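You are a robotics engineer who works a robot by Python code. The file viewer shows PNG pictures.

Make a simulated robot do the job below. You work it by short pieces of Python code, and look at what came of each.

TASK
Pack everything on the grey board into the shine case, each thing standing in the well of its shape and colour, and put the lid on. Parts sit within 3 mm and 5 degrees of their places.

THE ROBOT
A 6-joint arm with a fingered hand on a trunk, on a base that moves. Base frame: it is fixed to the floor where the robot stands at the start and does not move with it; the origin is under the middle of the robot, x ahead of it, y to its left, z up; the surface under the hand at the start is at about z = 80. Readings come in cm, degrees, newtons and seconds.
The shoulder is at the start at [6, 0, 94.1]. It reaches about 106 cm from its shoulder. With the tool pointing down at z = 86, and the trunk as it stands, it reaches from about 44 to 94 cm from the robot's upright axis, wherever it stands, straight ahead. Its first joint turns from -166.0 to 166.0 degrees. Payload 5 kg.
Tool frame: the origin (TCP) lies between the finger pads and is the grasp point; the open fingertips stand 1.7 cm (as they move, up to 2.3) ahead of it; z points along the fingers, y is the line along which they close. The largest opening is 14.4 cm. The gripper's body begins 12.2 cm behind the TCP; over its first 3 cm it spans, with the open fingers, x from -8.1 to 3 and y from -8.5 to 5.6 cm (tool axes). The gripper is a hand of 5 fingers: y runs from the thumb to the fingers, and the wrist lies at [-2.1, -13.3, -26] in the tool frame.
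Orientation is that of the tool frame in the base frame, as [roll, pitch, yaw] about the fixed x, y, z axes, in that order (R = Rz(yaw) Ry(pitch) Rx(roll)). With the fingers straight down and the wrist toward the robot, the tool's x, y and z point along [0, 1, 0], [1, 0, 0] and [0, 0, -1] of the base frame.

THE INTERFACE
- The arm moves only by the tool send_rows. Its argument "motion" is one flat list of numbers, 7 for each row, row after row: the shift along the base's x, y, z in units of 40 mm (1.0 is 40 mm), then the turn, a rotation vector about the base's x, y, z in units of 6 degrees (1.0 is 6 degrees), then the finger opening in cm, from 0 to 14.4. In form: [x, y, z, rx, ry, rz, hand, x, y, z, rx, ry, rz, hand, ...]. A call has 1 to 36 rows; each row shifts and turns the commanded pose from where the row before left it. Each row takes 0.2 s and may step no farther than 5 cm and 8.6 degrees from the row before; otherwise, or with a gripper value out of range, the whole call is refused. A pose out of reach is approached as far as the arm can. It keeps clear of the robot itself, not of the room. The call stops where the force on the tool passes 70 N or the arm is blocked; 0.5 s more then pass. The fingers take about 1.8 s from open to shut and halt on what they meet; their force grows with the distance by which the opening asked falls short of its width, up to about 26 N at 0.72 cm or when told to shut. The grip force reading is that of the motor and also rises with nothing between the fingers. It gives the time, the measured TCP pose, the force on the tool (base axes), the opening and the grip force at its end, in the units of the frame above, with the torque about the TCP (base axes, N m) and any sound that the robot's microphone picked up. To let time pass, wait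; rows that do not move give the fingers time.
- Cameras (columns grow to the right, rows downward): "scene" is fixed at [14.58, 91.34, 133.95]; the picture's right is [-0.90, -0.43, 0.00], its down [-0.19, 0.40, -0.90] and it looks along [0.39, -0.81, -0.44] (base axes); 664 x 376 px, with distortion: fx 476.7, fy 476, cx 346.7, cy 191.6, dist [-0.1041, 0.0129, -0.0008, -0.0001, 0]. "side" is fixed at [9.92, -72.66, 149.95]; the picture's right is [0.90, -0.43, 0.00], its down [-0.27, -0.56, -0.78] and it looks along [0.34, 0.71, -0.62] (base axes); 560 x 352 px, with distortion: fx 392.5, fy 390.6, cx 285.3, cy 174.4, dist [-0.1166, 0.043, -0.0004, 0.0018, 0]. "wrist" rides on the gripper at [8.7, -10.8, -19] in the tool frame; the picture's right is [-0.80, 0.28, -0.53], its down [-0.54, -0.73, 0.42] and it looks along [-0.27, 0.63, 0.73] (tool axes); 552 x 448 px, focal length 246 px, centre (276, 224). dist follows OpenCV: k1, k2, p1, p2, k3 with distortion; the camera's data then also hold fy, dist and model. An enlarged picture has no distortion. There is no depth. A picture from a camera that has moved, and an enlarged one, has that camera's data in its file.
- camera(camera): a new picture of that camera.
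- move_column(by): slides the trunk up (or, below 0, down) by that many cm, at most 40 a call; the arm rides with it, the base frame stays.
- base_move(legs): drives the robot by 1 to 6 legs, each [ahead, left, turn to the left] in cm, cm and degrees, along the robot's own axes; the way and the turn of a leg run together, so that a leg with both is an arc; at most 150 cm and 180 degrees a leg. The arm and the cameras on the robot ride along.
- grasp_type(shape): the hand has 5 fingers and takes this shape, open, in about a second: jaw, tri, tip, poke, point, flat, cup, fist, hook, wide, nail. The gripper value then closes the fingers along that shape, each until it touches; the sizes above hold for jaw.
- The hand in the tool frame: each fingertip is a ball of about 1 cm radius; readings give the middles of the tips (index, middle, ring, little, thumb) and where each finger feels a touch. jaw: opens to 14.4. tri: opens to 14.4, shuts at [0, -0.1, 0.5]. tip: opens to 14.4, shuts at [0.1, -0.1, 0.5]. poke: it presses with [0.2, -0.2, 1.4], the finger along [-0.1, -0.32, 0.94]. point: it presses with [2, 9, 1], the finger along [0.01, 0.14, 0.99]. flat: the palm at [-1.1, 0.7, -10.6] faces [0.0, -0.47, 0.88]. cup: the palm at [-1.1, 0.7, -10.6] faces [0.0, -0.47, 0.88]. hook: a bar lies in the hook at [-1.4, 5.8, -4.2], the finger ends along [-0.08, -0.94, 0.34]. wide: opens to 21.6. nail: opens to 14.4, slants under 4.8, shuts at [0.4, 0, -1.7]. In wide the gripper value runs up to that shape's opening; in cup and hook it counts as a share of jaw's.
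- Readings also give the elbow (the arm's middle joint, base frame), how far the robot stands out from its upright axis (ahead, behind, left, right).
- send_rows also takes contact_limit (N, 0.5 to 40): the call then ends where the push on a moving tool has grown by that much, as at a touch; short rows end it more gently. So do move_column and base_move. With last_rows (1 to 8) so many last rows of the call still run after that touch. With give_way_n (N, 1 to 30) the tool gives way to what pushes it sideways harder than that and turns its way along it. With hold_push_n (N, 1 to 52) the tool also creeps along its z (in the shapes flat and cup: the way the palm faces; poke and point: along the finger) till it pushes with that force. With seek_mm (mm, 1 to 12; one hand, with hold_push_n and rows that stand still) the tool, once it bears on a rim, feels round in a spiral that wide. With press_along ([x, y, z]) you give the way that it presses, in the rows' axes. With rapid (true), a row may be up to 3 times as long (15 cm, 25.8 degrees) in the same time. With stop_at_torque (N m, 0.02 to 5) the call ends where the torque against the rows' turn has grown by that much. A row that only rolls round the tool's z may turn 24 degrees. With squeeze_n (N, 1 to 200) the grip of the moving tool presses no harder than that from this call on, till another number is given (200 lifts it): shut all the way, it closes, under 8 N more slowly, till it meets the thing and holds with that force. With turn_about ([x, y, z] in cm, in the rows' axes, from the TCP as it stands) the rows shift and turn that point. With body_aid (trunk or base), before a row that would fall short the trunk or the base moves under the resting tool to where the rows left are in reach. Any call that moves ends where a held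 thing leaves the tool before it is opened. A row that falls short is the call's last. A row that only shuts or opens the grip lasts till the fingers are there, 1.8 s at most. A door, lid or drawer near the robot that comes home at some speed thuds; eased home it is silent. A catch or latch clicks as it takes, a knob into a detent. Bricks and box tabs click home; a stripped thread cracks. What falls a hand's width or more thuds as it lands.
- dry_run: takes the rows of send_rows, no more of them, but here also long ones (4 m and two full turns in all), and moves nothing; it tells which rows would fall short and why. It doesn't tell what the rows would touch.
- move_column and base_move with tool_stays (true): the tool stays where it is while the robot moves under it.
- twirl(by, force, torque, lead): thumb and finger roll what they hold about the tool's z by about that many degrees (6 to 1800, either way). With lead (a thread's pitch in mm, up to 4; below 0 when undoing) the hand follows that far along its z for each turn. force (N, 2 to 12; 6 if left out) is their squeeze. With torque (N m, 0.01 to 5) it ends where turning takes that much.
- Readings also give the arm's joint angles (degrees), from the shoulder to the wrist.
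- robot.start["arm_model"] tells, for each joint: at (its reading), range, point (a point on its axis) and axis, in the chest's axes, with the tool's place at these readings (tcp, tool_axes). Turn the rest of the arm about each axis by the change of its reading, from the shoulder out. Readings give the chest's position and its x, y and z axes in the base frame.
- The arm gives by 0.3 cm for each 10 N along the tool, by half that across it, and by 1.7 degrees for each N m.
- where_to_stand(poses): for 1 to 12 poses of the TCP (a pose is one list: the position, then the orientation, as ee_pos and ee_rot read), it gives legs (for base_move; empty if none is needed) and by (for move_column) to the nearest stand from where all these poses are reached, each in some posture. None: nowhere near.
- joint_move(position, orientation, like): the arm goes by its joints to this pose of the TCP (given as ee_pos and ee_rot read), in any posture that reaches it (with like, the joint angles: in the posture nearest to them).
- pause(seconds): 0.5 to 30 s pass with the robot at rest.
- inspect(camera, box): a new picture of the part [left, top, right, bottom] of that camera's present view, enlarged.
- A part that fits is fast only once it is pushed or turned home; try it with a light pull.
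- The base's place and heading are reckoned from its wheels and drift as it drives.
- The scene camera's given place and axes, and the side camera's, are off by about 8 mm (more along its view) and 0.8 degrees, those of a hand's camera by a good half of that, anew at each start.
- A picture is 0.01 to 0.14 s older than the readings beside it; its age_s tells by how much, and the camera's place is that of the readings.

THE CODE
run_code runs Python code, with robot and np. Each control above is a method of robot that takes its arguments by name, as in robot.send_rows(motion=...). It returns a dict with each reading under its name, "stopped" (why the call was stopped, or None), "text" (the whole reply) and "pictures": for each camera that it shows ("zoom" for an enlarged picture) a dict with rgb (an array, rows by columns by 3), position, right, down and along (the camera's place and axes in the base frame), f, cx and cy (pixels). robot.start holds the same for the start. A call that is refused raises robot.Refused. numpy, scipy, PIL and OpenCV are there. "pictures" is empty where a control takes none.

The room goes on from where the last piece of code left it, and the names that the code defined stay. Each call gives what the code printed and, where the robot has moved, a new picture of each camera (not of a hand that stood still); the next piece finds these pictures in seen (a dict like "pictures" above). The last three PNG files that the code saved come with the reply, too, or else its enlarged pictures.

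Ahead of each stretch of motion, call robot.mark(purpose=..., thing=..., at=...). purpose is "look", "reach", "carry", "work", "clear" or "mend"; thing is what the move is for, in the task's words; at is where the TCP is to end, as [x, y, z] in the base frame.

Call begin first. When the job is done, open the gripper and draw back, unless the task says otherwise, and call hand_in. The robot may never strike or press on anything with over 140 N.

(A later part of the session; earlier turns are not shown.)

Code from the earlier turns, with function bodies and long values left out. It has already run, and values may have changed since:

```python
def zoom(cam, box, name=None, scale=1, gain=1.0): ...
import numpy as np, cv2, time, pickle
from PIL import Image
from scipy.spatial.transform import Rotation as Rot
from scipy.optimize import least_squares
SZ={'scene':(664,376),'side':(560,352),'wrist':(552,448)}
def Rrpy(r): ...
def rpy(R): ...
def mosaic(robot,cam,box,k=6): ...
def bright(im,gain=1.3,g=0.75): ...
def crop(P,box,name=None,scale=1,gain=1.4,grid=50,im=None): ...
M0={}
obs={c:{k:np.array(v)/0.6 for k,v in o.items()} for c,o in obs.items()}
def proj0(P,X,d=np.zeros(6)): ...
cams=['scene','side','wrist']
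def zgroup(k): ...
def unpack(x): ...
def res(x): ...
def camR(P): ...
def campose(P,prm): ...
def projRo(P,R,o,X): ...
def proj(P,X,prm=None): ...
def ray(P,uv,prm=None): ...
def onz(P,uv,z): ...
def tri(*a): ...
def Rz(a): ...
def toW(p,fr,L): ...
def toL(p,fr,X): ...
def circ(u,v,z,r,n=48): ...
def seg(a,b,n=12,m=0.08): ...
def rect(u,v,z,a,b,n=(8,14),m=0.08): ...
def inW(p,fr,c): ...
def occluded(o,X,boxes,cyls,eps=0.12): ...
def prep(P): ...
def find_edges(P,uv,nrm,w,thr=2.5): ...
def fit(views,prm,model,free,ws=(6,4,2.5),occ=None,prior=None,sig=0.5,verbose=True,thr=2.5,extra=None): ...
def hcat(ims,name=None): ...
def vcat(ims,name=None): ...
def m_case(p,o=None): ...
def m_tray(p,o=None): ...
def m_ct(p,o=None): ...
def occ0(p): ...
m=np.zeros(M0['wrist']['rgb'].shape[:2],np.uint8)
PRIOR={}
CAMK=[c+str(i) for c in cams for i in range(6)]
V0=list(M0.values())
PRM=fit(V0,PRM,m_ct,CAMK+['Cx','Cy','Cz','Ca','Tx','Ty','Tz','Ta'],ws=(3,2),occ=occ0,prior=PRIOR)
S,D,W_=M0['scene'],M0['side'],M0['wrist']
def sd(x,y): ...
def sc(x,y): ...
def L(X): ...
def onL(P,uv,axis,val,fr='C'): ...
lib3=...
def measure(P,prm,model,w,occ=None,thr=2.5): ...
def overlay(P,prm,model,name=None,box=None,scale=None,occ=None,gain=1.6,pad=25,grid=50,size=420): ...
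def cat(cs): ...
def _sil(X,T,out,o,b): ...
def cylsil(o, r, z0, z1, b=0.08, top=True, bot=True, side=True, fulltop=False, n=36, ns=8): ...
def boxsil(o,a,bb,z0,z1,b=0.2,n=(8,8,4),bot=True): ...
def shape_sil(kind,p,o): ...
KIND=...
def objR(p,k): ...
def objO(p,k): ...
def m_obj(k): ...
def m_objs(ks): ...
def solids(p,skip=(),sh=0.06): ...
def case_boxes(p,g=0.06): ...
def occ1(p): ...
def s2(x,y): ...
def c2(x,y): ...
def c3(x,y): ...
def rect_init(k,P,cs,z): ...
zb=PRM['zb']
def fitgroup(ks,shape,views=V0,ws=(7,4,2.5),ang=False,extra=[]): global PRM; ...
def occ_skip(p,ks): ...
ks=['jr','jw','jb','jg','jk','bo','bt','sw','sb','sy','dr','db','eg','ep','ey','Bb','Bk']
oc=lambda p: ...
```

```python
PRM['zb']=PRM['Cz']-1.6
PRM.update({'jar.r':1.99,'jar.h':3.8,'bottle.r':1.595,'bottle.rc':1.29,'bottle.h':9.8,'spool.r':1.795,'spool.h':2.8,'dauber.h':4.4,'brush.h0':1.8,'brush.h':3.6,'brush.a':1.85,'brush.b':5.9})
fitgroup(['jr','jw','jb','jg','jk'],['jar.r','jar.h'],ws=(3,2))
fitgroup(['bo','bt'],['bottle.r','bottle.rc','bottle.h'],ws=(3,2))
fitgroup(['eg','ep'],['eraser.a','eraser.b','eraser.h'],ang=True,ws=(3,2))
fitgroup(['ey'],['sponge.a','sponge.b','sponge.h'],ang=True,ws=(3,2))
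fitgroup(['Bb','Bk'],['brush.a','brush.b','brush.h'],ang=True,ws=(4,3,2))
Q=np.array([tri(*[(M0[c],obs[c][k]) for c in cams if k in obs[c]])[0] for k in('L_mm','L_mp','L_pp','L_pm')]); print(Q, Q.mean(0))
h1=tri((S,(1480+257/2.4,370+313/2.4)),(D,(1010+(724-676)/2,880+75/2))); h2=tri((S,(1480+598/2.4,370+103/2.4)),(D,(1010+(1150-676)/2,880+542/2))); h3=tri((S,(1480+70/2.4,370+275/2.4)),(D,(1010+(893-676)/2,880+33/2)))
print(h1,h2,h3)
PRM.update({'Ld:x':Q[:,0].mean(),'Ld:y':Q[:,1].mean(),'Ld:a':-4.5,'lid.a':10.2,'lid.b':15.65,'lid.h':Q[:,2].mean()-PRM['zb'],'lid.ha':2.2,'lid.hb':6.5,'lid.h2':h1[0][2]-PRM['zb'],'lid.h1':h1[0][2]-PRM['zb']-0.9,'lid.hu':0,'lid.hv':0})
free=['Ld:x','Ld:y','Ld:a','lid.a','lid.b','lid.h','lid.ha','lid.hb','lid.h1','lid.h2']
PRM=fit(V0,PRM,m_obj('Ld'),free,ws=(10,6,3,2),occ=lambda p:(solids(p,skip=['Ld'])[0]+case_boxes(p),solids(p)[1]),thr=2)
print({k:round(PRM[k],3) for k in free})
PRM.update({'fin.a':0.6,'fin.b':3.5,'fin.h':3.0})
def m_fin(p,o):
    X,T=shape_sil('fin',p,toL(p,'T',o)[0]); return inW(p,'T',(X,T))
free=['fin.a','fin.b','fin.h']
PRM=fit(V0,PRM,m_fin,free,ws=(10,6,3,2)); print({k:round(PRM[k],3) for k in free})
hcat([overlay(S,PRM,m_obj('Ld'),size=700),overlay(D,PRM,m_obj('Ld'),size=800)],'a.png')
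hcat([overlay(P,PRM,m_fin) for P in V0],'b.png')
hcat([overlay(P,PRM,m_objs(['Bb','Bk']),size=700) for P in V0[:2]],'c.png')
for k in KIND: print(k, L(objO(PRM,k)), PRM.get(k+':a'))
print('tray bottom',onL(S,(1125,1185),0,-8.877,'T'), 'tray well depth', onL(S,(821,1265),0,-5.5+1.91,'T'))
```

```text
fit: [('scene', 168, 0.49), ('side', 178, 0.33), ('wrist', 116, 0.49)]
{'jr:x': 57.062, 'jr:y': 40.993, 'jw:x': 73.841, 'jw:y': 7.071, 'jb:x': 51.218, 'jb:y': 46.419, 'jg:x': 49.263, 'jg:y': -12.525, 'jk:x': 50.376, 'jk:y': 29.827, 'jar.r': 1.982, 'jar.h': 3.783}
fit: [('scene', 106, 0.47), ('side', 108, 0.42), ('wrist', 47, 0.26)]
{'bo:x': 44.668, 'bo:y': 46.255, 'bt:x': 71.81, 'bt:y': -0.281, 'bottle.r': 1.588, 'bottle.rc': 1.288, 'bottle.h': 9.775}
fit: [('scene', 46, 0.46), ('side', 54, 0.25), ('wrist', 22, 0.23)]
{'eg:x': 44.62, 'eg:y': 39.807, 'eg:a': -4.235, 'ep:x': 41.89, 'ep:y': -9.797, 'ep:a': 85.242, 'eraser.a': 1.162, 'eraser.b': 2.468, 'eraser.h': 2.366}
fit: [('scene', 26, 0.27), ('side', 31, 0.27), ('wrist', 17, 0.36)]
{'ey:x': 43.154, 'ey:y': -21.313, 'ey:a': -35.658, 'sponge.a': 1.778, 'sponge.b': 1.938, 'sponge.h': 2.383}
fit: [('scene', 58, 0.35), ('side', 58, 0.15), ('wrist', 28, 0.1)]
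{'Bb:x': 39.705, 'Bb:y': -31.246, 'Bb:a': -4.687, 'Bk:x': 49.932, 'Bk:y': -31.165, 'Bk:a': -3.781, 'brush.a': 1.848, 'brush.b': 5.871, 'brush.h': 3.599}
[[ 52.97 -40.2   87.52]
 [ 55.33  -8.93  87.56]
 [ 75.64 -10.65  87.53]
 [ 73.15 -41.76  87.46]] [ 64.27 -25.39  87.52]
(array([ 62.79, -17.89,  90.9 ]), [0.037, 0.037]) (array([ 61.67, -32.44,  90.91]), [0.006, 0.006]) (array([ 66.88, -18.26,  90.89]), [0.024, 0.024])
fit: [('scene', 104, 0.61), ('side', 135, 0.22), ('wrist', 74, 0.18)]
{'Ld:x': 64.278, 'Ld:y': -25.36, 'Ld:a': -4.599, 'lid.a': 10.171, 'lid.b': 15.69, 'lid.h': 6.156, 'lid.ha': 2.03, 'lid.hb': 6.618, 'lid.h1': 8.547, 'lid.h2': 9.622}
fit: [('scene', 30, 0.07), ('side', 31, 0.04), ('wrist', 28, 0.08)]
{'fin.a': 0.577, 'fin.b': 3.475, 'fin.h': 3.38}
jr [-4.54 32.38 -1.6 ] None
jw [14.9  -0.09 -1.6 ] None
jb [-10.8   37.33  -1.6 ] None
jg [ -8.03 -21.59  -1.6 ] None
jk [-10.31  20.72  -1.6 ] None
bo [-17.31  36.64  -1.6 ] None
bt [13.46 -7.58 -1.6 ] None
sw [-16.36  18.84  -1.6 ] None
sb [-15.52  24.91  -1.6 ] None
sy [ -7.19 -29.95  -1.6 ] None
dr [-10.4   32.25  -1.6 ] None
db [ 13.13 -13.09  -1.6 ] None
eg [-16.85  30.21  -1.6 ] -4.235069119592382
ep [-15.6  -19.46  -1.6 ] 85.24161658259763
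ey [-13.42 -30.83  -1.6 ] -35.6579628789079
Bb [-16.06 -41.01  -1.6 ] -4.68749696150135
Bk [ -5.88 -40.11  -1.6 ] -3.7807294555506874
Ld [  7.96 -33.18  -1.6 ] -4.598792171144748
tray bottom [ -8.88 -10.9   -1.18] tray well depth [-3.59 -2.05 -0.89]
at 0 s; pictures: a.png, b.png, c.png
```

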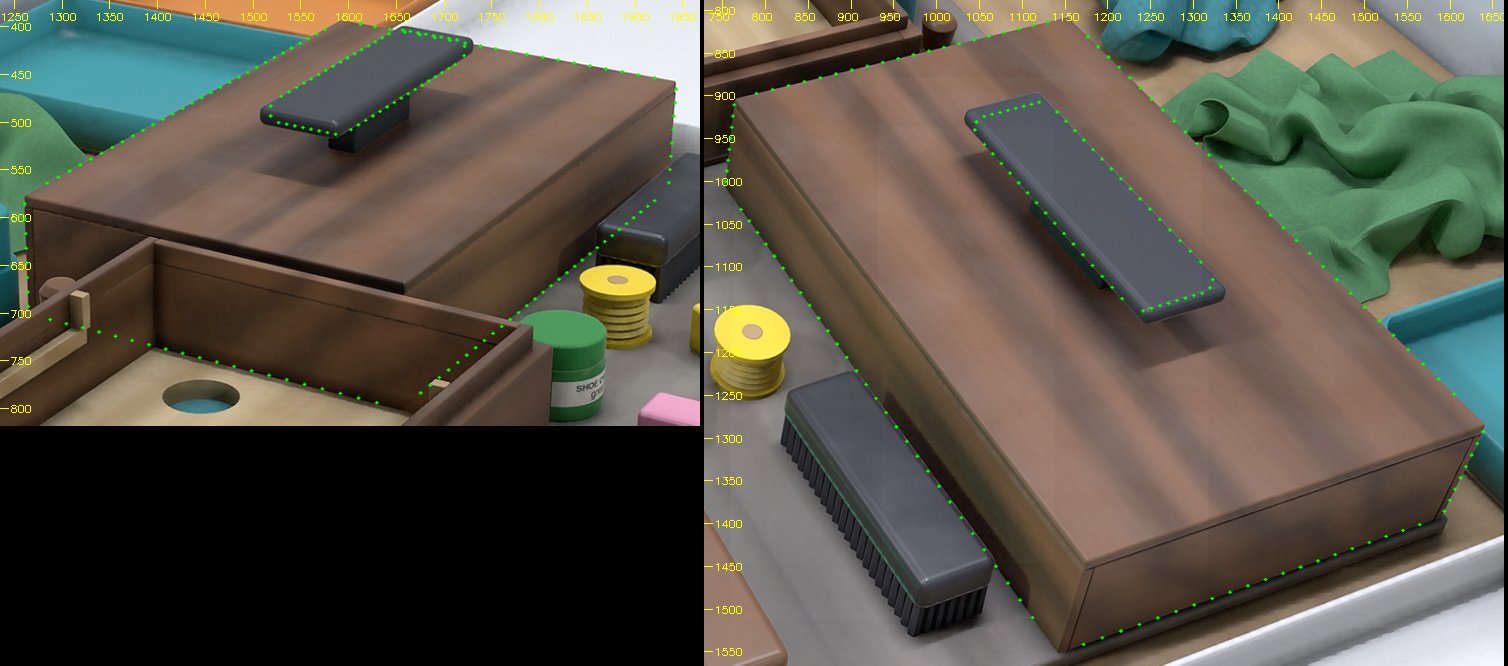

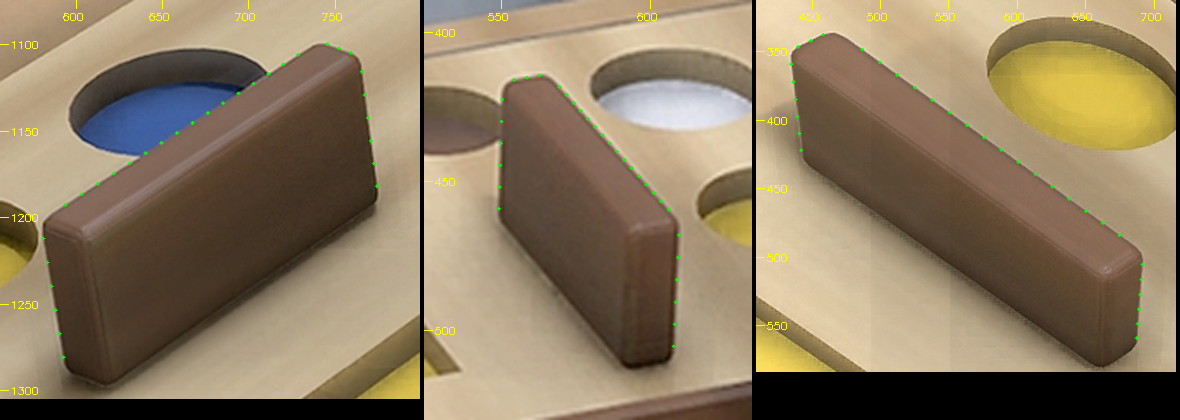

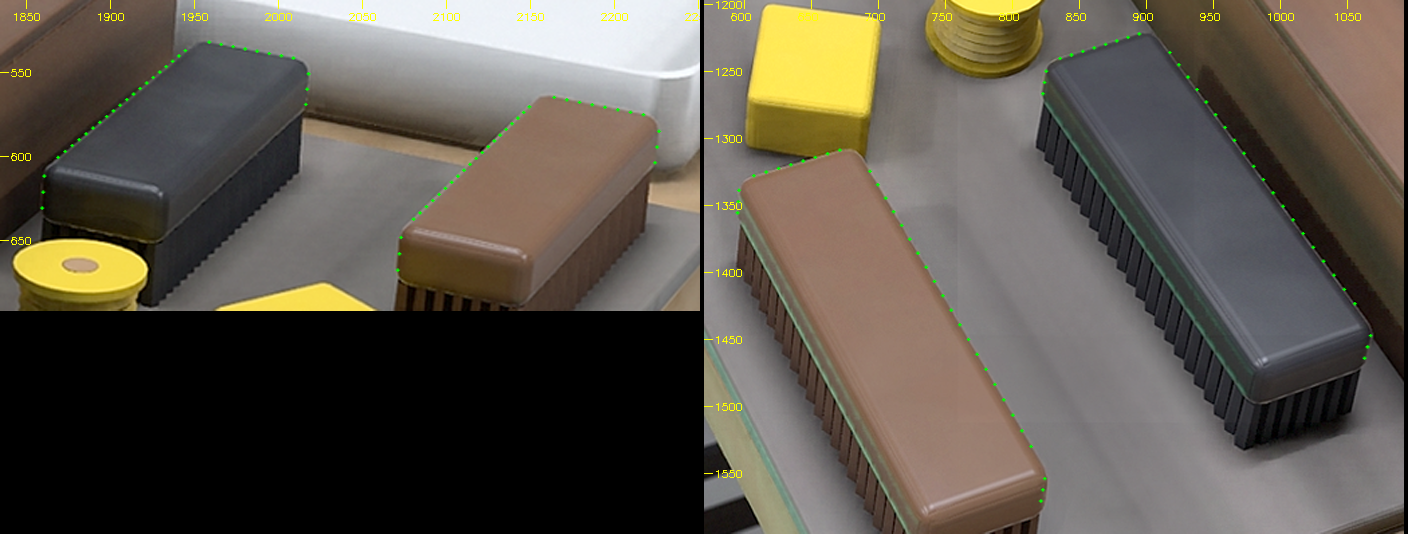

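```python
PRM.update({'lid.ha':2.25,'lid.hb':7.45,'lid.h2':9.6,'lid.h1':8.6})
PRM=fit(V0,PRM,m_obj('Ld'),['lid.ha','lid.hb','lid.h1','lid.h2'],ws=(8,5,3,2),occ=lambda p:(solids(p,skip=['Ld'])[0]+case_boxes(p),solids(p)[1]),thr=2)
print({k:round(PRM[k],3) for k in ['lid.ha','lid.hb','lid.h1','lid.h2']})
AM=robot.start['arm_model']
lib4=r'''
JI=[0,1,3,4,5,6]
AX=np.array(AM['axis'],float); PT=np.array(AM['point'],float); Q0=np.array(AM['at'],float); RNG=np.array(AM['range'],float)
TA=np.array(AM['tool_axes'],float).T; _u,_s,_v=np.linalg.svd(TA); TA=_u@_v
CH=np.array([0.06,0.07,94.09])
def _rod(a,t):
    K=np.array([[0,-a[2],a[1]],[a[2],0,-a[0]],[-a[1],a[0],0]]); return np.eye(3)+np.sin(t)*K+(1-np.cos(t))*K@K
def fk(q,ch=None,full=False):
    ch=CH if ch is None else ch
    R=np.eye(3);t=np.zeros(3); ax=[];pt=[]
    for i in JI:
        a=AX[i]/np.linalg.norm(AX[i]); ax.append(R@a); pt.append(R@PT[i]+t+ch)
        Ri=_rod(a,np.radians(q[i]-Q0[i])); t=t+R@(PT[i]-Ri@PT[i]); R=R@Ri
    p=R@np.array(AM['tcp'])+t+ch
    return (p,R@TA,np.array(ax),np.array(pt)) if full else (p,R@TA)
def ik(p,R,q0,ch=None,it=60):
    q=np.array(q0,float)
    for _ in range(it):
        pp,RR,ax,pt=fk(q,ch,True); e=np.r_[(p-pp)/30,Rot.from_matrix(R@RR.T).as_rotvec()]
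        if np.linalg.norm(e)<1e-5: break
        J=np.vstack([np.cross(ax,pp-pt).T/30,ax.T]); dq=J.T@np.linalg.solve(J@J.T+1e-4*np.eye(6),e)
        m=np.abs(dq).max(); dq*=min(1,0.3/m)
        q[JI]=np.clip(q[JI]+np.degrees(dq),RNG[JI,0],RNG[JI,1])
    return q,np.linalg.norm(e),np.linalg.svd(J)[1][-1] if _>0 else 1
RD=np.array([[0,1,0],[1,0,0],[0,0,-1.]])
def Rtool(psi,tx=0,ty=0):
    # psi: heading of tool y (thumb->finger) in the base frame; tx,ty: turns about the tool's own x and y
    return Rz(psi)@RD@Rot.from_rotvec(np.radians([tx,ty,0])).as_matrix()
def ikpath(p0,R0,q0,p1,R1,n=20,ch=None):
    q=np.array(q0,float); rv=Rot.from_matrix(R1@R0.T).as_rotvec(); worst=0; sm=9
    for s in np.linspace(0,1,n+1)[1:]:
        q,e,sv=ik(p0+(p1-p0)*s,Rot.from_rotvec(rv*s).as_matrix()@R0,q,ch); worst=max(worst,e); sm=min(sm,sv)
    return q,worst,sm
'''
open('lib4.py','w').write(lib4); exec(lib4)
p0,R0=fk(Q0); print(p0,R0)
for nm,P_ in dict(case=[60,8,85],red=[65.4,18.7,85],Bk=[50,-31,84.5],Bb=[39.7,-31,84.5],ep=[42,-10,83.5],jw=[74,7,84.5],jb=[51,46,84.5],sw=[44,28.4,84],tray=[69.7,36,85],lid=[64,-25,90.5]).items():
    q,e,sm=ikpath(p0,R0,Q0,np.array(P_),Rtool(0)); out={0:(q,e,sm)}
    for sg in(1,-1):
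        qq=q
        for a in range(15,196,15):
            qq,e,sm=ikpath(np.array(P_),Rtool(sg*(a-15)),qq,np.array(P_),Rtool(sg*a),3); out[sg*a]=(qq,e,sm)
            if e>1e-3: break
    print(nm,[a for a in sorted(out) if out[a][1]<1e-3][::1])
    for a in(-135,-90,0,90,135):
        if a in out: print('    ',a,out[a][0].round(0),round(out[a][2],2))
```

```text
fit: [('scene', 106, 0.63), ('side', 154, 0.25), ('wrist', 83, 0.14)]
{'lid.ha': 2.128, 'lid.hb': 7.421, 'lid.h1': 8.641, 'lid.h2': 9.53}
[ 53.51   5.92 107.29] [[-0.  1.  0.]
 [ 1.  0.  0.]
 [ 0.  0. -1.]]
case [-195, -180, -165, -150, -135, -120, -105, -90, -75, -60, -45, -30, -15, 0, 15, 30, 45, 60, 75, 90, 105, 120]
     -135 [-17.  37.   0.  71. -66. 133. 104.] 0.22
     -90 [-22.  23.   0.  93. -64.  99.  92.] 0.35
     0 [ -8.   0.   0. 122. -20.  25.  13.] 0.17
     90 [   5.   23.    0.   92.   13.   87. -135.] 0.38
     135 [  -0.   37.    0.   70.  -17.  123. -172.] 0.27
red [-120, -105, -90, -75, -60, -45, -30, -15, 0, 15, 30, 45, 60, 75, 90, 105, 120, 135]
     -135 [ -34.  118.    0.    2. -110.  115. -172.] 0.05
     -90 [-29.  39.   0.  68. -69. 113.  86.] 0.25
     0 [-20.  12.   0. 107. -34.  32.  31.] 0.22
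     90 [  -5.   32.    0.   79.   15.   84. -123.] 0.33
     135 [  -9.   51.    0.   48.  -17.  130. -172.] 0.18
Bk [-195, -180, -165, -150, -135, -120, -105, -90, -75, -60, -45, -30, -15, 0, 15, 30, 45, 60, 75]
     -135 [ 21.  23.   0.  94. -64.  99.  94.] 0.35
     -90 [ 23.   7.   0. 114. -61.  61.  77.] 0.33
     0 [ 47.   7.   0. 115.  31.  46. -89.] 0.28
     90 [  44.   36.    0.   73.  -15.  120. -172.] 0.29
Bb [-195, -180, -165, -150, -135, -120, -105, -90, -75, -60, -45, -30, -15, 0, 15, 30, 45, 60, 75]
     -135 [ 26.   9.   0. 113. -63.  90.  97.] 0.41
     -90 [ 29.  -7.   0. 130. -61.  55.  76.] 0.28
     0 [  58.   -3.    0.  126.   32.   53. -102.] 0.27
     90 [  51.   25.    0.   91.  -16.  116. -172.] 0.35
ep [0, 15, 30, 45, 60, 75, 90]
     0 [ 28. -25.   0. 147.  27.  34. -64.] 0.18
     90 [  31.    7.    0.  116.    2.   96. -163.] 0.44
jw [-105, -90, -75, -60, -45, -30, -15, 0, 15, 30, 45, 60, 75, 90, 105]
     -90 [-17.  46.   0.  57. -70. 109.  76.] 0.22
     0 [ -5.  21.   0.  96. -15.  30.   3.] 0.22
     90 [   5.   49.    0.   51.    5.  102. -132.] 0.22
jb [-90, -75, -60, -45, -30, -15, 0, 15, 30, 45, 60, 75, 90, 105, 120, 135, 150]
     -90 [-54.  58.   0.  37. -88. 154.  74.] 0.07
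     0 [-54.  20.   0.  97. -56.  55.  65.] 0.31
     90 [-35.  25.   0.  90.  25.  58. -94.] 0.31
     135 [ -34.   43.    0.   62.    5.  102. -139.] 0.27
sw [-180, -165, -150, -135, -120, -105, -90, -75, -60, -45, -30, -15, 0, 15, 30, 45, 60, 75, 90, 105, 120, 135, 150]
     -135 [-41.  30.   0.  83. -50. 130. 129.] 0.27
     -90 [-49.  22.   0.  96. -60. 112. 108.] 0.34
     0 [-47.  -7.   0. 131. -57.  44.  68.] 0.27
     90 [ -21.    4.    0.  119.   29.   61. -113.] 0.34
     135 [ -23.   19.    0.  100.    6.   95. -153.] 0.4
tray [-60, -45, -30, -15, 0, 15, 30, 45, 60, 75, 90, 105]
     0 [-34.  30.   0.  82. -43.  47.  41.] 0.28
     90 [ -19.   47.    0.   54.   14.   82. -105.] 0.23
lid [-150, -135, -120, -105, -90, -75, -60, -45, -30, -15, 0, 15, 30, 45, 60, 75, 90]
     -135 [ 12.  41.   0.  57. -77. 128.  76.] 0.19
     -90 [ 12.  22.   0.  86. -63.  81.  69.] 0.33
     0 [ 31.  14.   0.  97.  17.  47. -61.] 0.3
     90 [  33.   52.    0.   38.  -21.  139. -171.] 0.13
at 0 s; pictures: none, as the robot has not moved
```

```python
robot.mark(purpose='reach',thing='green jar',at=[49.3,-12.5,84.5])
LAST=robot.grasp_type(shape='tip'); print(LAST['text'])
H0={'scene':mosaic(robot,'scene',[295,0,440,125]),'side':mosaic(robot,'side',[235,0,370,105])}
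for k,m_ in H0.items(): crop(m_,[0,0,m_['rgb'].shape[1],m_['rgb'].shape[0]],k+'1.png',1.3,gain=1.8)
```

```text
clock: 0.9
ee_pos: [53.42, 5.93, 107.28]
ee_rot: [-179.9, 0.1, 89.8]
wrist_force: [0.2, -0.5, 0.0]
ft_torque: [0.01, 0.01, -0.01]
opening: 14.0
gripper_force: 0.1
shape: tip
fingertips: [[0.02, 7.58, 0.67], [-1.22, -0.45, -6.11], [-3.63, -0.95, -7.59], [-5.19, -1.24, -7.92], [-0.06, -8.26, 0.31]]
joint angles: [-6.4, -17.2, 0.0, 106.7, -21.9, 62.9, -9.0]
elbow: [-0.83, -0.8, 129.22]
trunk travel left (down, up): [-35.0, 24.0]
robot x, y, heading: [-0.46, -0.05, -0.3]
stands out: [62.4, 31.9, 31.9, 31.9]
chest position: [0.05, 0.07, 94.09]
chest axes: [[1.0, 0.0, -0.0003], [0.0, 1.0, -0.0005], [0.0003, 0.0005, 1.0]]
at 1 s; pictures: scene, wrist, side, scene1.png, side1.png
```

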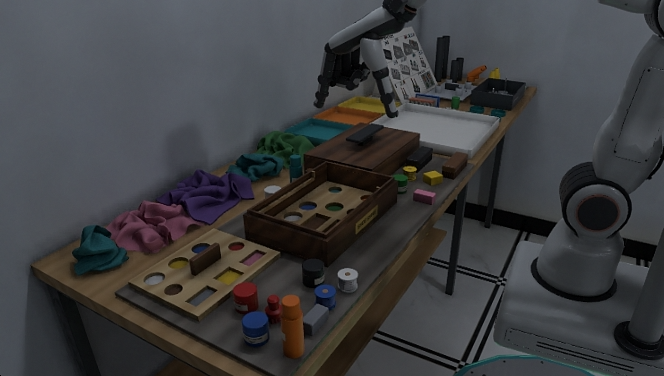

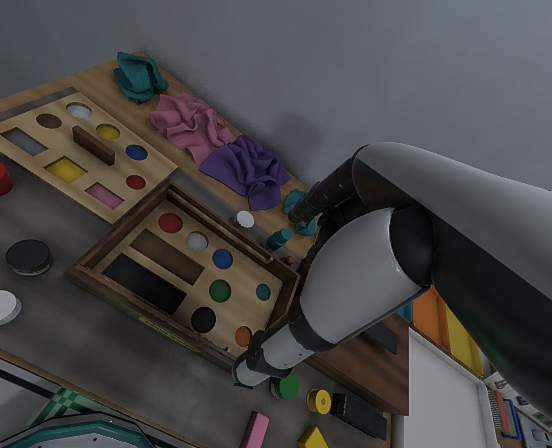

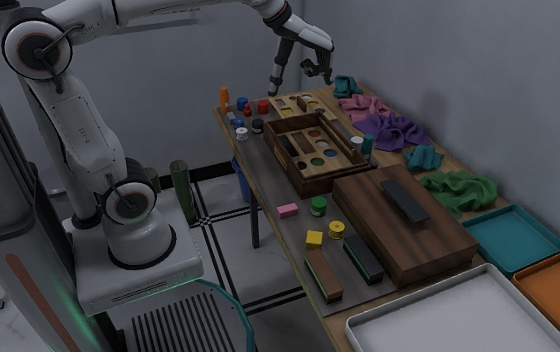

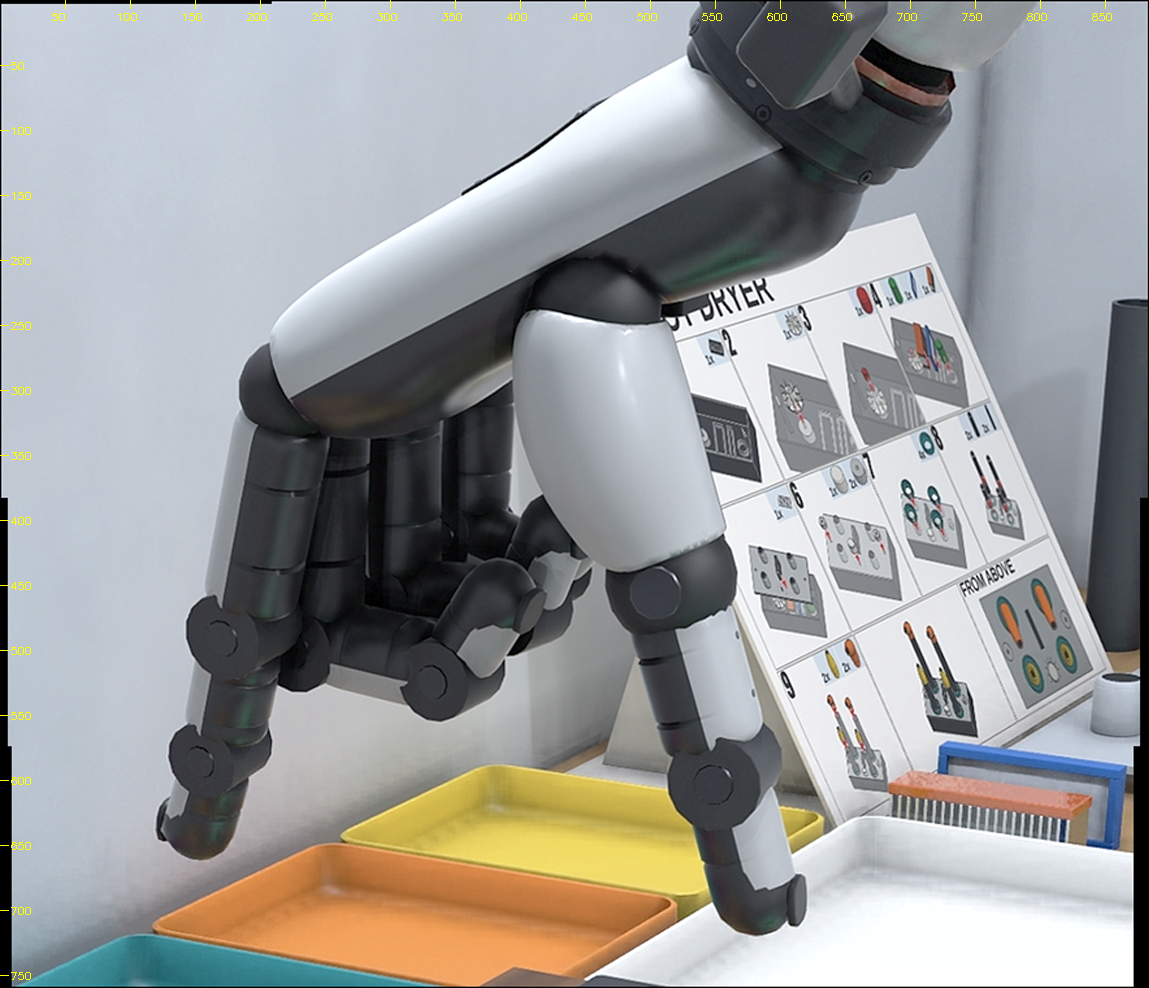

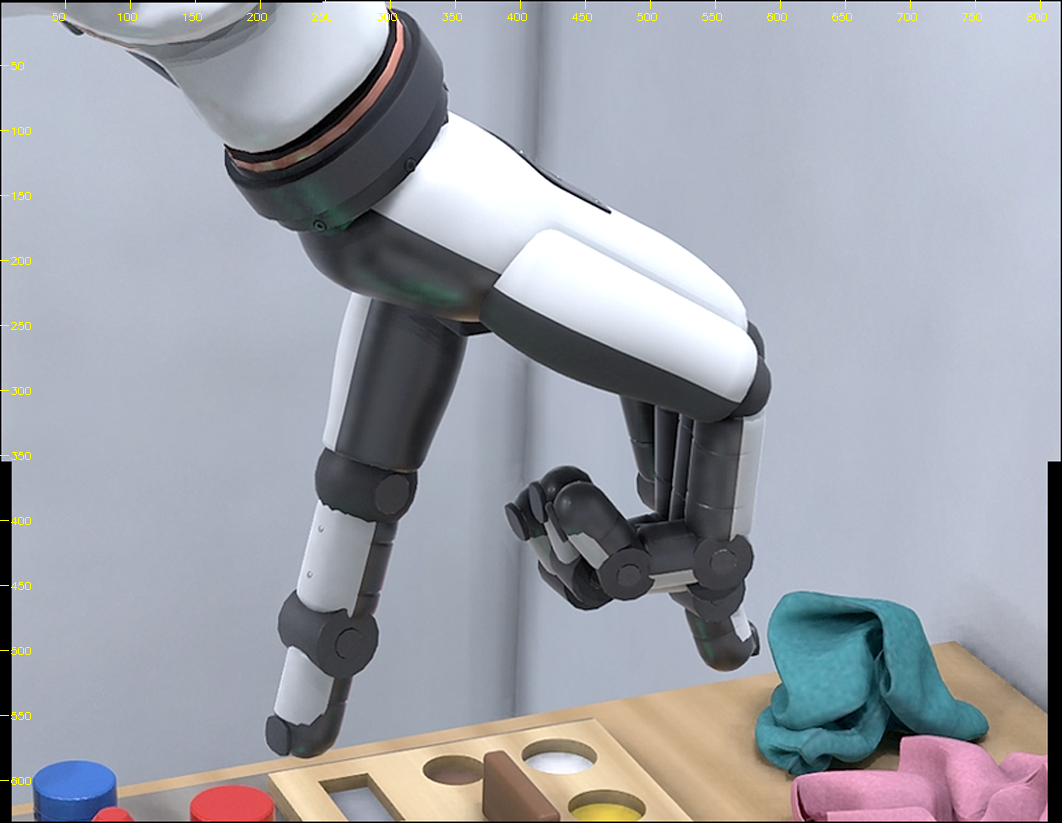

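```python
def toolT(r): return np.array(r['ee_pos']),Rrpy(r['ee_rot'])
pT,RT=toolT(LAST)
def inT(X,r=None):
    p,R=toolT(LAST if r is None else r); return (X-p)@R
a=lambda x,y:(H0['scene'],(x/1.3,y/1.3)); b=lambda x,y:(H0['side'],(x/1.3,y/1.3))
for nm,u,v in [('index',a(197,822),b(723,641)),('thumb',a(752,893),b(307,725))]:
    X,e=tri(u,v); print(nm,inT(X),e)
def m_balls(p,o):
    cs=[]
    for k in 'it':
        c=np.array([p[k+'x'],p[k+'y'],p[k+'z']]); d=(c-o)/np.linalg.norm(c-o); e1=np.cross(d,[0,0,1]); e1/=np.linalg.norm(e1); e2=np.cross(d,e1)
        if e2[2]>0: e2=-e2
        t=np.radians(np.linspace(25,155,20))[:,None]
        cs.append((c+p['rb']*(e1*np.cos(t)+e2*np.sin(t)),-e1*np.sin(t)+e2*np.cos(t)))
    return cat(cs)
pp=dict(PRM,rb=1.0)
for k,u,v in [('i',a(197,822),b(723,641)),('t',a(752,893),b(307,725))]:
    X,e=tri(u,v); pp[k+'x'],pp[k+'y'],pp[k+'z']=X
pp=fit(list(H0.values()),pp,m_balls,['ix','iy','iz','tx','ty','tz','rb'],ws=(6,4,3))
for k in 'it': print(k,inT(np.array([pp[k+c] for c in 'xyz'])))
print(pp['rb'],LAST['fingertips'])
hcat([overlay(H0['scene'],pp,m_balls,box=[100,530,230,680],scale=4),overlay(H0['scene'],pp,m_balls,box=[490,560,640,740],scale=4)],'a.png')
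hcat([overlay(H0['side'],pp,m_balls,box=[500,420,610,530],scale=5),overlay(H0['side'],pp,m_balls,box=[190,450,310,600],scale=5)],'b.png');
```

```text
index [0.6  7.89 0.06] [0.031, 0.031]
thumb [ 0.43 -7.9  -0.07] [0.018, 0.018]
fit: [('scene', 37, 0.22), ('side', 34, 0.16)]
i [0.48 7.91 0.09]
t [ 0.37 -7.98  0.03]
0.9682481661424726 [[0.02, 7.58, 0.67], [-1.22, -0.45, -6.11], [-3.63, -0.95, -7.59], [-5.19, -1.24, -7.92], [-0.06, -8.26, 0.31]]
at 1 s; pictures: a.png, b.png
```

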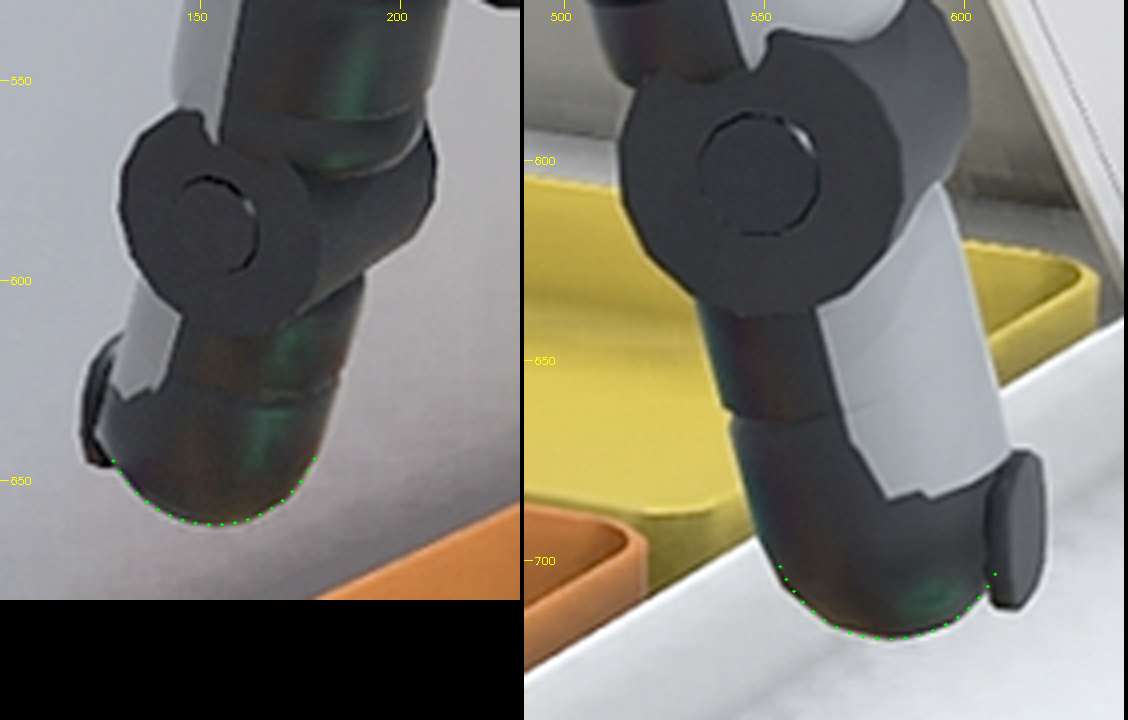

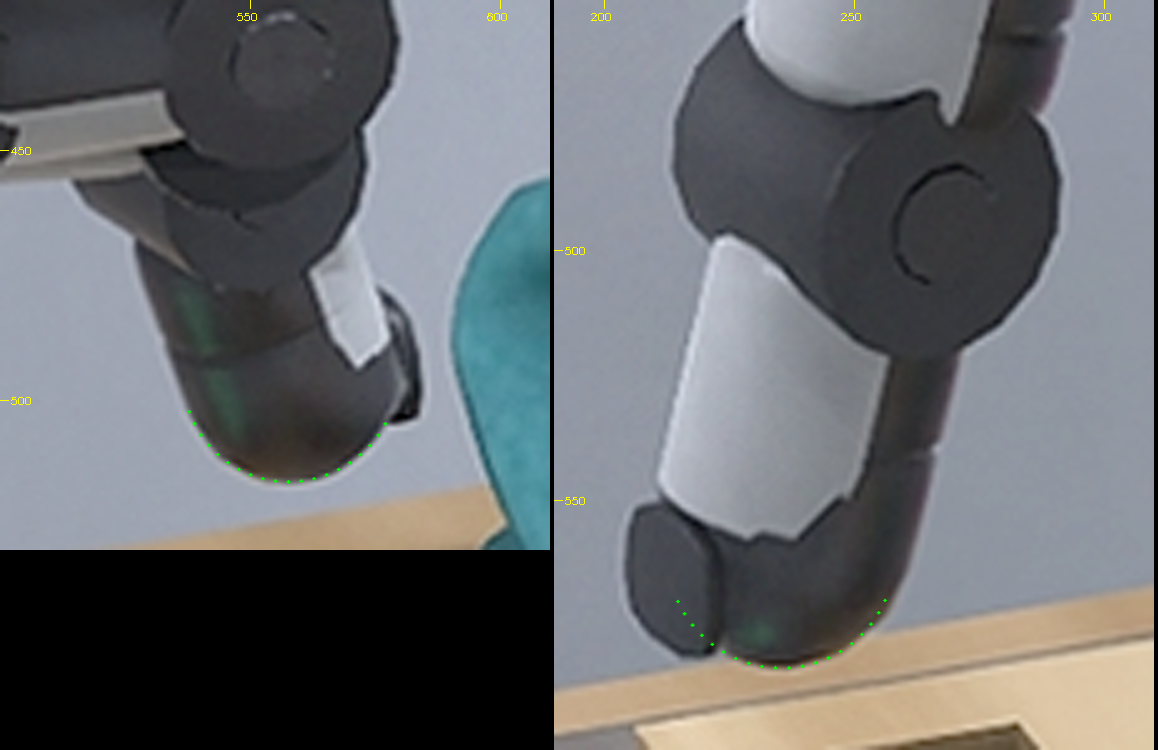

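```python
def tag(P,vid,r=None):
    r=LAST if r is None else r
    P['vid']=vid; P['ee_pos']=np.array(r['ee_pos']); P['ee_rot']=np.array(r['ee_rot']); return P
def boxfor(cam,X,pad=6,P=None):
    P=P or robot.camera(camera=cam)['pictures'][cam]
    P=dict(P,cam=cam); R,o=campose(P,PRM); q=(np.atleast_2d(X)-o)@R; q=q[q[:,2]>3]; x=q[:,0]/q[:,2]; y=q[:,1]/q[:,2]
    if 'dist' in P:
        r2=x*x+y*y; k=1+P['dist'][0]*r2+P['dist'][1]*r2*r2; x=x*k; y=y*k
    u=P['f']*x+P['cx']; v=P['f']*y+P['cy']; W,H=SZ[cam]
    return [max(0,u.min()-pad),max(0,v.min()-pad),min(W,u.max()+pad),min(H,v.max()+pad)]
W1=tag(mosaic(robot,'wrist',boxfor('wrist',m_ct(PRM)[0])),'v1')
p1=dict(PRM); p1.update({'v1_%d'%i:0. for i in range(6)})
p1=fit([W1],p1,m_ct,['v1_%d'%i for i in range(6)],occ=occ1)
print([round(p1['v1_%d'%i],3) for i in range(6)], W1['position']-W_['position'], np.degrees(Rot.from_matrix(camR(W1)@camR(W_).T).as_rotvec()))
```

```text
fit: [('v1', 908, 0.11)]
[-0.001, 0.002, 0.001, 0.006, 0.002, -0.01] [-0.05  0.03 -0.01] [-0.06 -0.02 -0.07]
at 1 s; pictures: 117_zoom.png, 118_zoom.png, 119_zoom.png
```

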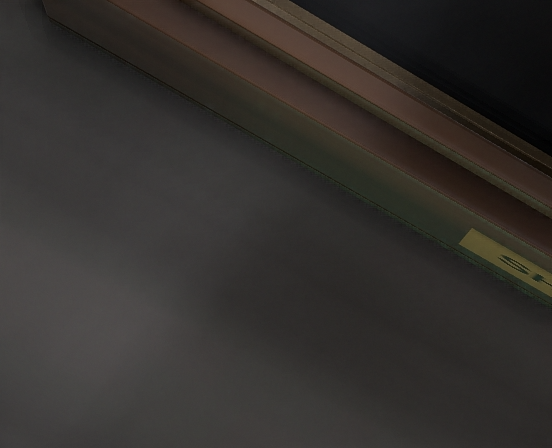

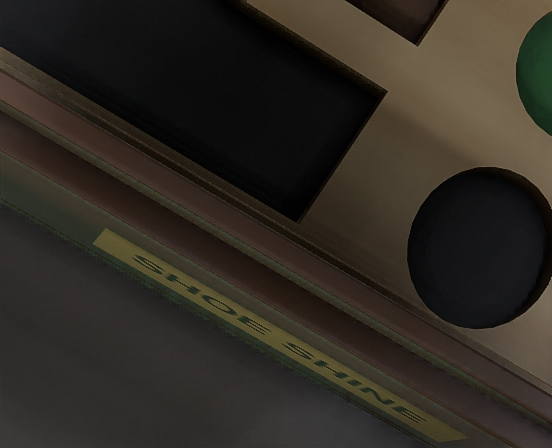

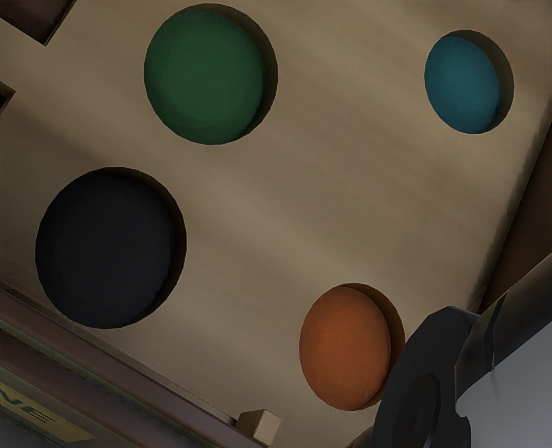

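```python
ANCH=[]  # (picture meta, uv, X robot frame, sd px along x,y)
def meta(P): return {k:v for k,v in P.items() if k not in('rgb','g','mask')}
for k,i in (('i',0),('t',4)):
    Xv=np.array([pp[k+c] for c in 'xyz']); Xr=pT+RT@np.array(LAST['fingertips'][i])
    ANCH.append(([(meta(P),proj(P,Xv)[0]) for P in H0.values()],Xr))
def anch_res(p):
    r=[]
    for obs_,Xr in ANCH:
        A=np.zeros((3,3));b=np.zeros(3)
        for P,uv in obs_:
            o,d=ray(P,uv,p); Q=np.eye(3)-np.outer(d,d); A+=Q; b+=Q@o
        r.append((np.linalg.solve(A,b)-Xr)/np.array([0.07,0.07,0.2]))
    return np.concatenate(r)
CALV=list(V0)
def refit(views,model=m_ct,occ=None,ws=(3,2),free=None,prior=None):
    global PRM
    old=dict(PRM); pr=dict(PRIOR); fr=list(free or CAMK+['Cx','Cy','Cz','Ca','Tx','Ty','Tz','Ta'])
    for P in views:
        v=P.get('vid')
        if v:
            for i in range(6):
                PRM.setdefault(v+'_%d'%i,0.); fr.append(v+'_%d'%i); pr[v+'_%d'%i]=(0,0.02 if i<3 else 0.03)
    pr.update(prior or {})
    PRM=fit(views,PRM,model,fr,ws=ws,occ=occ or occ1,prior=pr,extra=anch_res)
    for k in KIND:
        if k+':x' in PRM:
            Lc=toL(old,'C',objO(old,k)); X=toW(PRM,'C',Lc)[0]; PRM[k+':x'],PRM[k+':y']=float(X[0]),float(X[1])
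            if k+':z' in PRM: PRM[k+':z']=float(X[2])
            if k+':a' in PRM: PRM[k+':a']+=PRM['Ca']-old['Ca']
    PRM['zb']=PRM['Cz']-1.6
    print({k:(round(PRM[k],3),round(PRM['_sd'][k],3)) for k in fr if k[0]!='v'}); print('anch',anch_res(PRM).reshape(-1,3)*np.array([0.07,0.07,0.2]))
    print({P['vid']:[round(PRM[P['vid']+'_%d'%i],3) for i in range(6)] for P in views if P.get('vid')})
tag(W_,'v0',robot.start)
refit(CALV,ws=(3,2,2))
for k in KIND: print(k,objO(PRM,k))
```

```text
fit: [('scene', 710, 0.11), ('side', 646, 0.08), ('v0', 901, 0.11)]
{'scene0': (0.127, np.float64(0.232)), 'scene1': (-0.377, np.float64(0.115)), 'scene2': (1.113, np.float64(0.073)), 'scene3': (-0.021, np.float64(0.012)), 'scene4': (0.237, np.float64(0.127)), 'scene5': (-0.272, np.float64(0.063)), 'side0': (0.115, np.float64(0.23)), 'side1': (0.328, np.float64(0.105)), 'side2': (-1.487, np.float64(0.104)), 'side3': (0.075, np.float64(0.017)), 'side4': (0.623, np.float64(0.112)), 'side5': (-0.186, np.float64(0.089)), 'wrist0': (-0.291, np.float64(0.082)), 'wrist1': (0.648, np.float64(0.077)), 'wrist2': (0.221, np.float64(0.1)), 'wrist3': (0.024, np.float64(0.081)), 'wrist4': (-0.264, np.float64(0.067)), 'wrist5': (0.303, np.float64(0.107)), 'Cx': (58.71, np.float64(0.049)), 'Cy': (7.915, np.float64(0.052)), 'Cz': (82.695, np.float64(0.124)), 'Ca': (-4.687, np.float64(0.142)), 'Tx': (69.481, np.float64(0.087)), 'Ty': (35.543, np.float64(0.066)), 'Tz': (82.294, np.float64(0.124)), 'Ta': (-4.709, np.float64(0.142))}
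anch [[ 0.04  0.02  0.26]
 [-0.01  0.02 -0.04]]
{'v0': [-0.003, -0.001, -0.003, 0.004, -0.003, 0.0]}
jr [56.83 40.56 81.1 ]
jw [73.55  6.61 81.1 ]
jb [51.  46.  81.1]
jg [ 48.94 -12.94  81.1 ]
jk [50.13 29.41 81.1 ]
bo [44.45 45.85 81.1 ]
bt [71.51 -0.74 81.1 ]
sw [43.95 28.03 81.1 ]
sb [45.28 34.01 81.1 ]
sy [ 49.1  -21.34  81.1 ]
dr [50.98 40.91 81.1 ]
db [70.73 -6.21 81.1 ]
eg [44.39 39.4  81.1 ]
ep [ 41.57 -10.2   81.1 ]
ey [ 42.82 -21.72  81.1 ]
Bb [ 39.35 -31.65  81.1 ]
Bk [ 49.58 -31.58  81.1 ]
Ld [ 63.93 -25.8   81.1 ]
at 1 s; pictures: none, as the robot has not moved
```

```python
def onT(P,uv,axis,val,r=None):
    p,R=toolT(LAST if r is None else r); o,d=ray(P,uv); o=(o-p)@R; d=d@R; return o+d*(val-o[axis])/d[axis]
for nm,(P,uv),x in [('index DIP',a(196,762),1.1),('index PIP',a(218,638),1.4),('index MCP',a(272,385),0.9),('thumb IP',a(713,785),1.2),('thumb MCP',a(657,594),1.2),('thumb IP s',b(350,643),-1.2),('thumb MCP s',b(392,493),-1.3),
   ('mid DIP',a(430,683),-0.3),('mid PIP',a(297,657),-0.4),('mid tip',a(506,594),-1.22),('little DIP',b(629,574),-6.6),('little PIP',b(723,563),-7.0),('little tip',b(580,510),-5.19),('ring DIP',b(592,585),-4.7),('mid PIP s',b(715,590),-2.6)]:
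    print(nm,onT(P,uv,0,x))
for (P,u),(P2,v),nm in [(a(713,785),b(350,643),'thumb IP'),(a(657,594),b(392,493),'thumb MCP')]:
    print(nm, [ (x,onT(P,u,0,x)[1:].round(2),onT(P2,v,0,-x)[1:].round(2)) for x in (1.0,1.2,1.4)])
print('cap radius thumb', 46/1.3/H0['scene']['f']*np.linalg.norm(pT-S['position']), 'index',34/1.3/H0['scene']['f']*103)
```

```text
index DIP [ 1.1   7.09 -1.56]
index PIP [ 1.4   6.2  -4.98]
index MCP [  0.9    4.8  -11.32]
thumb IP [ 1.2  -7.46 -2.72]
thumb MCP [ 1.2  -5.81 -7.23]
thumb IP s [-1.2  -7.23 -2.92]
thumb MCP s [-1.3  -5.84 -7.66]
mid DIP [-0.3   0.96 -4.01]
mid PIP [-0.4   4.85 -4.25]
mid tip [-1.22 -0.73 -6.27]
little DIP [-6.6  -0.33 -6.14]
little PIP [-7.    2.76 -6.1 ]
little tip [-5.19 -1.36 -7.82]
ring DIP [-4.7  -0.52 -5.06]
mid PIP s [-2.6   5.34 -2.98]
thumb IP [(1.0, array([-7.39, -2.67]), array([-7.13, -2.82])), (1.2, array([-7.46, -2.72]), array([-7.23, -2.92])), (1.4, array([-7.54, -2.78]), array([-7.32, -3.02]))]
thumb MCP [(1.0, array([-5.73, -7.19]), array([-5.7 , -7.53])), (1.2, array([-5.81, -7.23]), array([-5.79, -7.62])), (1.4, array([-5.89, -7.28]), array([-5.89, -7.71]))]
cap radius thumb 1.2297333071646428 index 0.9597798700195319
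at 1 s; pictures: none, as the robot has not moved
```

```python
lib5=r'''
LOG=[]
def state_of(p,R):
    # (x,y,z,psi,tx,ty)
    def f(a): return Rot.from_matrix(Rtool(*a).T@R).as_rotvec()
    a0=[np.degrees(np.arctan2(R[1,1],R[0,1])),0,0]
    return np.r_[p,least_squares(f,a0).x]
def precise(r=None):
    r=LAST if r is None else r
    P=robot.camera(camera='wrist')['pictures']['wrist']
    R=camR(P)@RCT.T
    Rr=Rrpy(r['ee_rot'])
    if np.degrees(np.linalg.norm(Rot.from_matrix(R@Rr.T).as_rotvec()))>0.3: R=Rr
    return np.array(r['ee_pos'],float),R
def cur():
    return state_of(*precise())
def dense(s0,g0,wps):
    P=[np.r_[s0,g0]]; V=[];Bl=[]
    for w in wps:
        P.append(np.r_[w['s'],w.get('g',P[-1][6])]); V.append(w.get('v',4.2)); Bl.append(w.get('r',0))
    pts=[P[0]];vs=[V[0]]
    def ln(a,b): return max(np.linalg.norm((b-a)[:3]),np.linalg.norm((b-a)[3:6])*0.3,1e-6)
    for i in range(1,len(P)):
        r=0 if i==len(P)-1 else min(Bl[i-1],ln(P[i-1],P[i])*(0.5 if i>1 and Bl[i-2]>0 else 0.95),ln(P[i],P[i+1])*(0.5 if i<len(P)-2 and Bl[i]>0 else 0.95))
        a=P[i]+(P[i-1]-P[i])*r/ln(P[i-1],P[i]); st=pts[-1]
        n=max(8,int(ln(st,a)/0.1))
        for t in np.linspace(0,1,n+1)[1:]: pts.append(st+(a-st)*t); vs.append(V[i-1])
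        if r>0:
            b=P[i]+(P[i+1]-P[i])*r/ln(P[i],P[i+1])
            for t in np.linspace(0,1,31)[1:]: pts.append((1-t)**2*a+2*t*(1-t)*P[i]+t*t*b); vs.append(V[i-1]*(1-t)+V[i]*t)
    return np.array(pts),np.array(vs)
def plan(s0,g0,wps,acc=1.3,wmax=7.8):
    pts,vs=dense(s0,g0,wps); d=np.diff(pts,axis=0)
    dl=np.maximum.reduce([np.linalg.norm(d[:,:3],axis=1),np.linalg.norm(d[:,3:6],axis=1)*4.2/wmax,np.abs(d[:,6])*np.minimum(vs[1:],4.2)/1.5])+1e-9
    v=np.minimum(vs,4.2).astype(float); v[0]=v[-1]=0.15
    for i in range(1,len(v)): v[i]=min(v[i],np.sqrt(v[i-1]**2+2*acc*dl[i-1]))
    for i in range(len(v)-2,-1,-1): v[i]=min(v[i],np.sqrt(v[i+1]**2+2*acc*dl[i]))
    T=np.r_[0,np.cumsum(dl/((v[1:]+v[:-1])/2))]; n=max(1,int(np.ceil(T[-1])))
    ts=np.linspace(0,T[-1],n+1)
    return np.stack([np.interp(ts,T,pts[:,k]) for k in range(7)],1)
def torows(Sx):
    rows=[]
    for a,b in zip(Sx[:-1],Sx[1:]):
        rv=np.degrees(Rot.from_matrix(Rtool(*b[3:6])@Rtool(*a[3:6]).T).as_rotvec())
        rows.append(np.r_[(b[:3]-a[:3])/4,rv/6,np.clip(b[6],0,14.4)])
    return np.array(rows)
def flat(rows): return [float(round(x,5)) for x in np.ravel(rows)]
def send(rows,show=True,**kw):
    global LAST,GCMD
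    rows=np.atleast_2d(rows)
    LAST=robot.send_rows(motion=flat(rows),**kw); GCMD=float(rows[-1,6]); LOG.append({k:v for k,v in LAST.items() if k!='pictures'})
    if show: brief()
    return LAST
def brief():
    r=LAST; skip=('joint angles','elbow','trunk travel','robot x','stands out','chest','shape','ee_rot','clock','fingertips:')
    print(' | '.join(l for l in r['text'].split('\n') if not l.startswith(skip)), '| tips',r['fingertips'][0],r['fingertips'][4],'| q',r['joint angles'],'| chest z',r['chest position'][2])
def go(wps,dry=False,**kw):
    s0=cur(); Sx=plan(s0,GCMD,wps); rows=torows(Sx)
    if dry:
        print(len(rows),'rows;',robot.dry_run(motion=flat(rows[:36]))['text']); return Sx
    assert len(rows)<=36,len(rows)
    send(rows,**kw); s1=cur(); print('  rows',len(rows),'state',s1.round(2),'err',(s1-Sx[-1,:6]).round(2)); return s1
def Wp(x,y,z,psi,tx=0,ty=0,**kw): return dict(s=np.array([x,y,z,psi,tx,ty],float),**kw)
'''
open('lib5.py','w').write(lib5); exec(lib5)
# camera-in-tool from the two readings so far
RCT=Rot.from_matrix([Rrpy(r['ee_rot']).T@camR(P) for r,P in((robot.start,W_),(LAST,W1))]).mean().as_matrix(); print(RCT, [(P['position']-r['ee_pos'])@Rrpy(r['ee_rot']) for r,P in((robot.start,W_),(LAST,W1))])
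GCMD=14.4
c=objO(PRM,'jg'); print(cur())
wps=[Wp(c[0],c[1],94,40,g=5.6,r=4),Wp(c[0],c[1],88.6,40,g=5.6,v=2.5)]
Sx=go(wps,dry=True); print(Sx)
robot.mark(purpose='reach',thing='green jar',at=[float(c[0]),float(c[1]),84.6])
go(wps)
```

```text
[[-0.8  -0.54 -0.27]
 [ 0.28 -0.72  0.63]
 [-0.53  0.42  0.73]] [array([  8.91, -10.79, -19.05]), array([  8.85, -10.78, -19.05])]
[ 53.42   5.93 107.28  -0.18   0.09  -0.08]
11 rows; every row is in reach
fingertips at the last pose, as now bent (base frame): [[54.8, -8.0, 88.0], [49.5, -14.3, 94.7], [50.6, -16.4, 96.2], [51.4, -17.8, 96.5], [42.7, -18.3, 88.3]]
[[ 53.42   5.93 107.28  -0.18   0.09  -0.08  14.4 ]
 [ 53.3    5.41 106.91   0.93   0.09  -0.08  14.16]
 [ 52.97   4.05 105.96   3.82   0.08  -0.07  13.52]
 [ 52.45   1.86 104.42   8.48   0.07  -0.06  12.5 ]
 [ 51.77  -1.01 102.39  14.6    0.06  -0.05  11.16]
 [ 51.07  -3.96 100.32  20.87   0.04  -0.04   9.79]
 [ 50.37  -6.9   98.25  27.14   0.03  -0.03   8.42]
 [ 49.67  -9.85  96.18  33.41   0.01  -0.01   7.04]
 [ 49.14 -12.09  93.66  38.19   0.    -0.     6.  ]
 [ 48.95 -12.88  91.05  39.87   0.    -0.     5.63]
 [ 48.94 -12.94  89.28  40.     0.     0.     5.6 ]
 [ 48.94 -12.94  88.6   40.     0.     0.     5.6 ]]
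ee_pos: [49.04, -12.88, 88.58] | wrist_force: [-0.5, 0.7, -0.1] | ft_torque: [-0.02, -0.01, 0.04] | opening: 5.65 | gripper_force: 0.0 | joints allow a turn about the tool's z of: [40.0, -60.0] | tips [0.01, 3.77, 0.56] [-0.03, -4.04, 0.37] | q [34.1, -1.6, 0.0, 118.3, 22.8, 70.3, -114.7] | chest z 94.06
  rows 11 state [ 49.04 -12.88  88.58  40.31   0.03  -0.04] err [ 0.1   0.06 -0.02  0.31  0.03 -0.04]
at 4 s; pictures: scene, wrist, side
```

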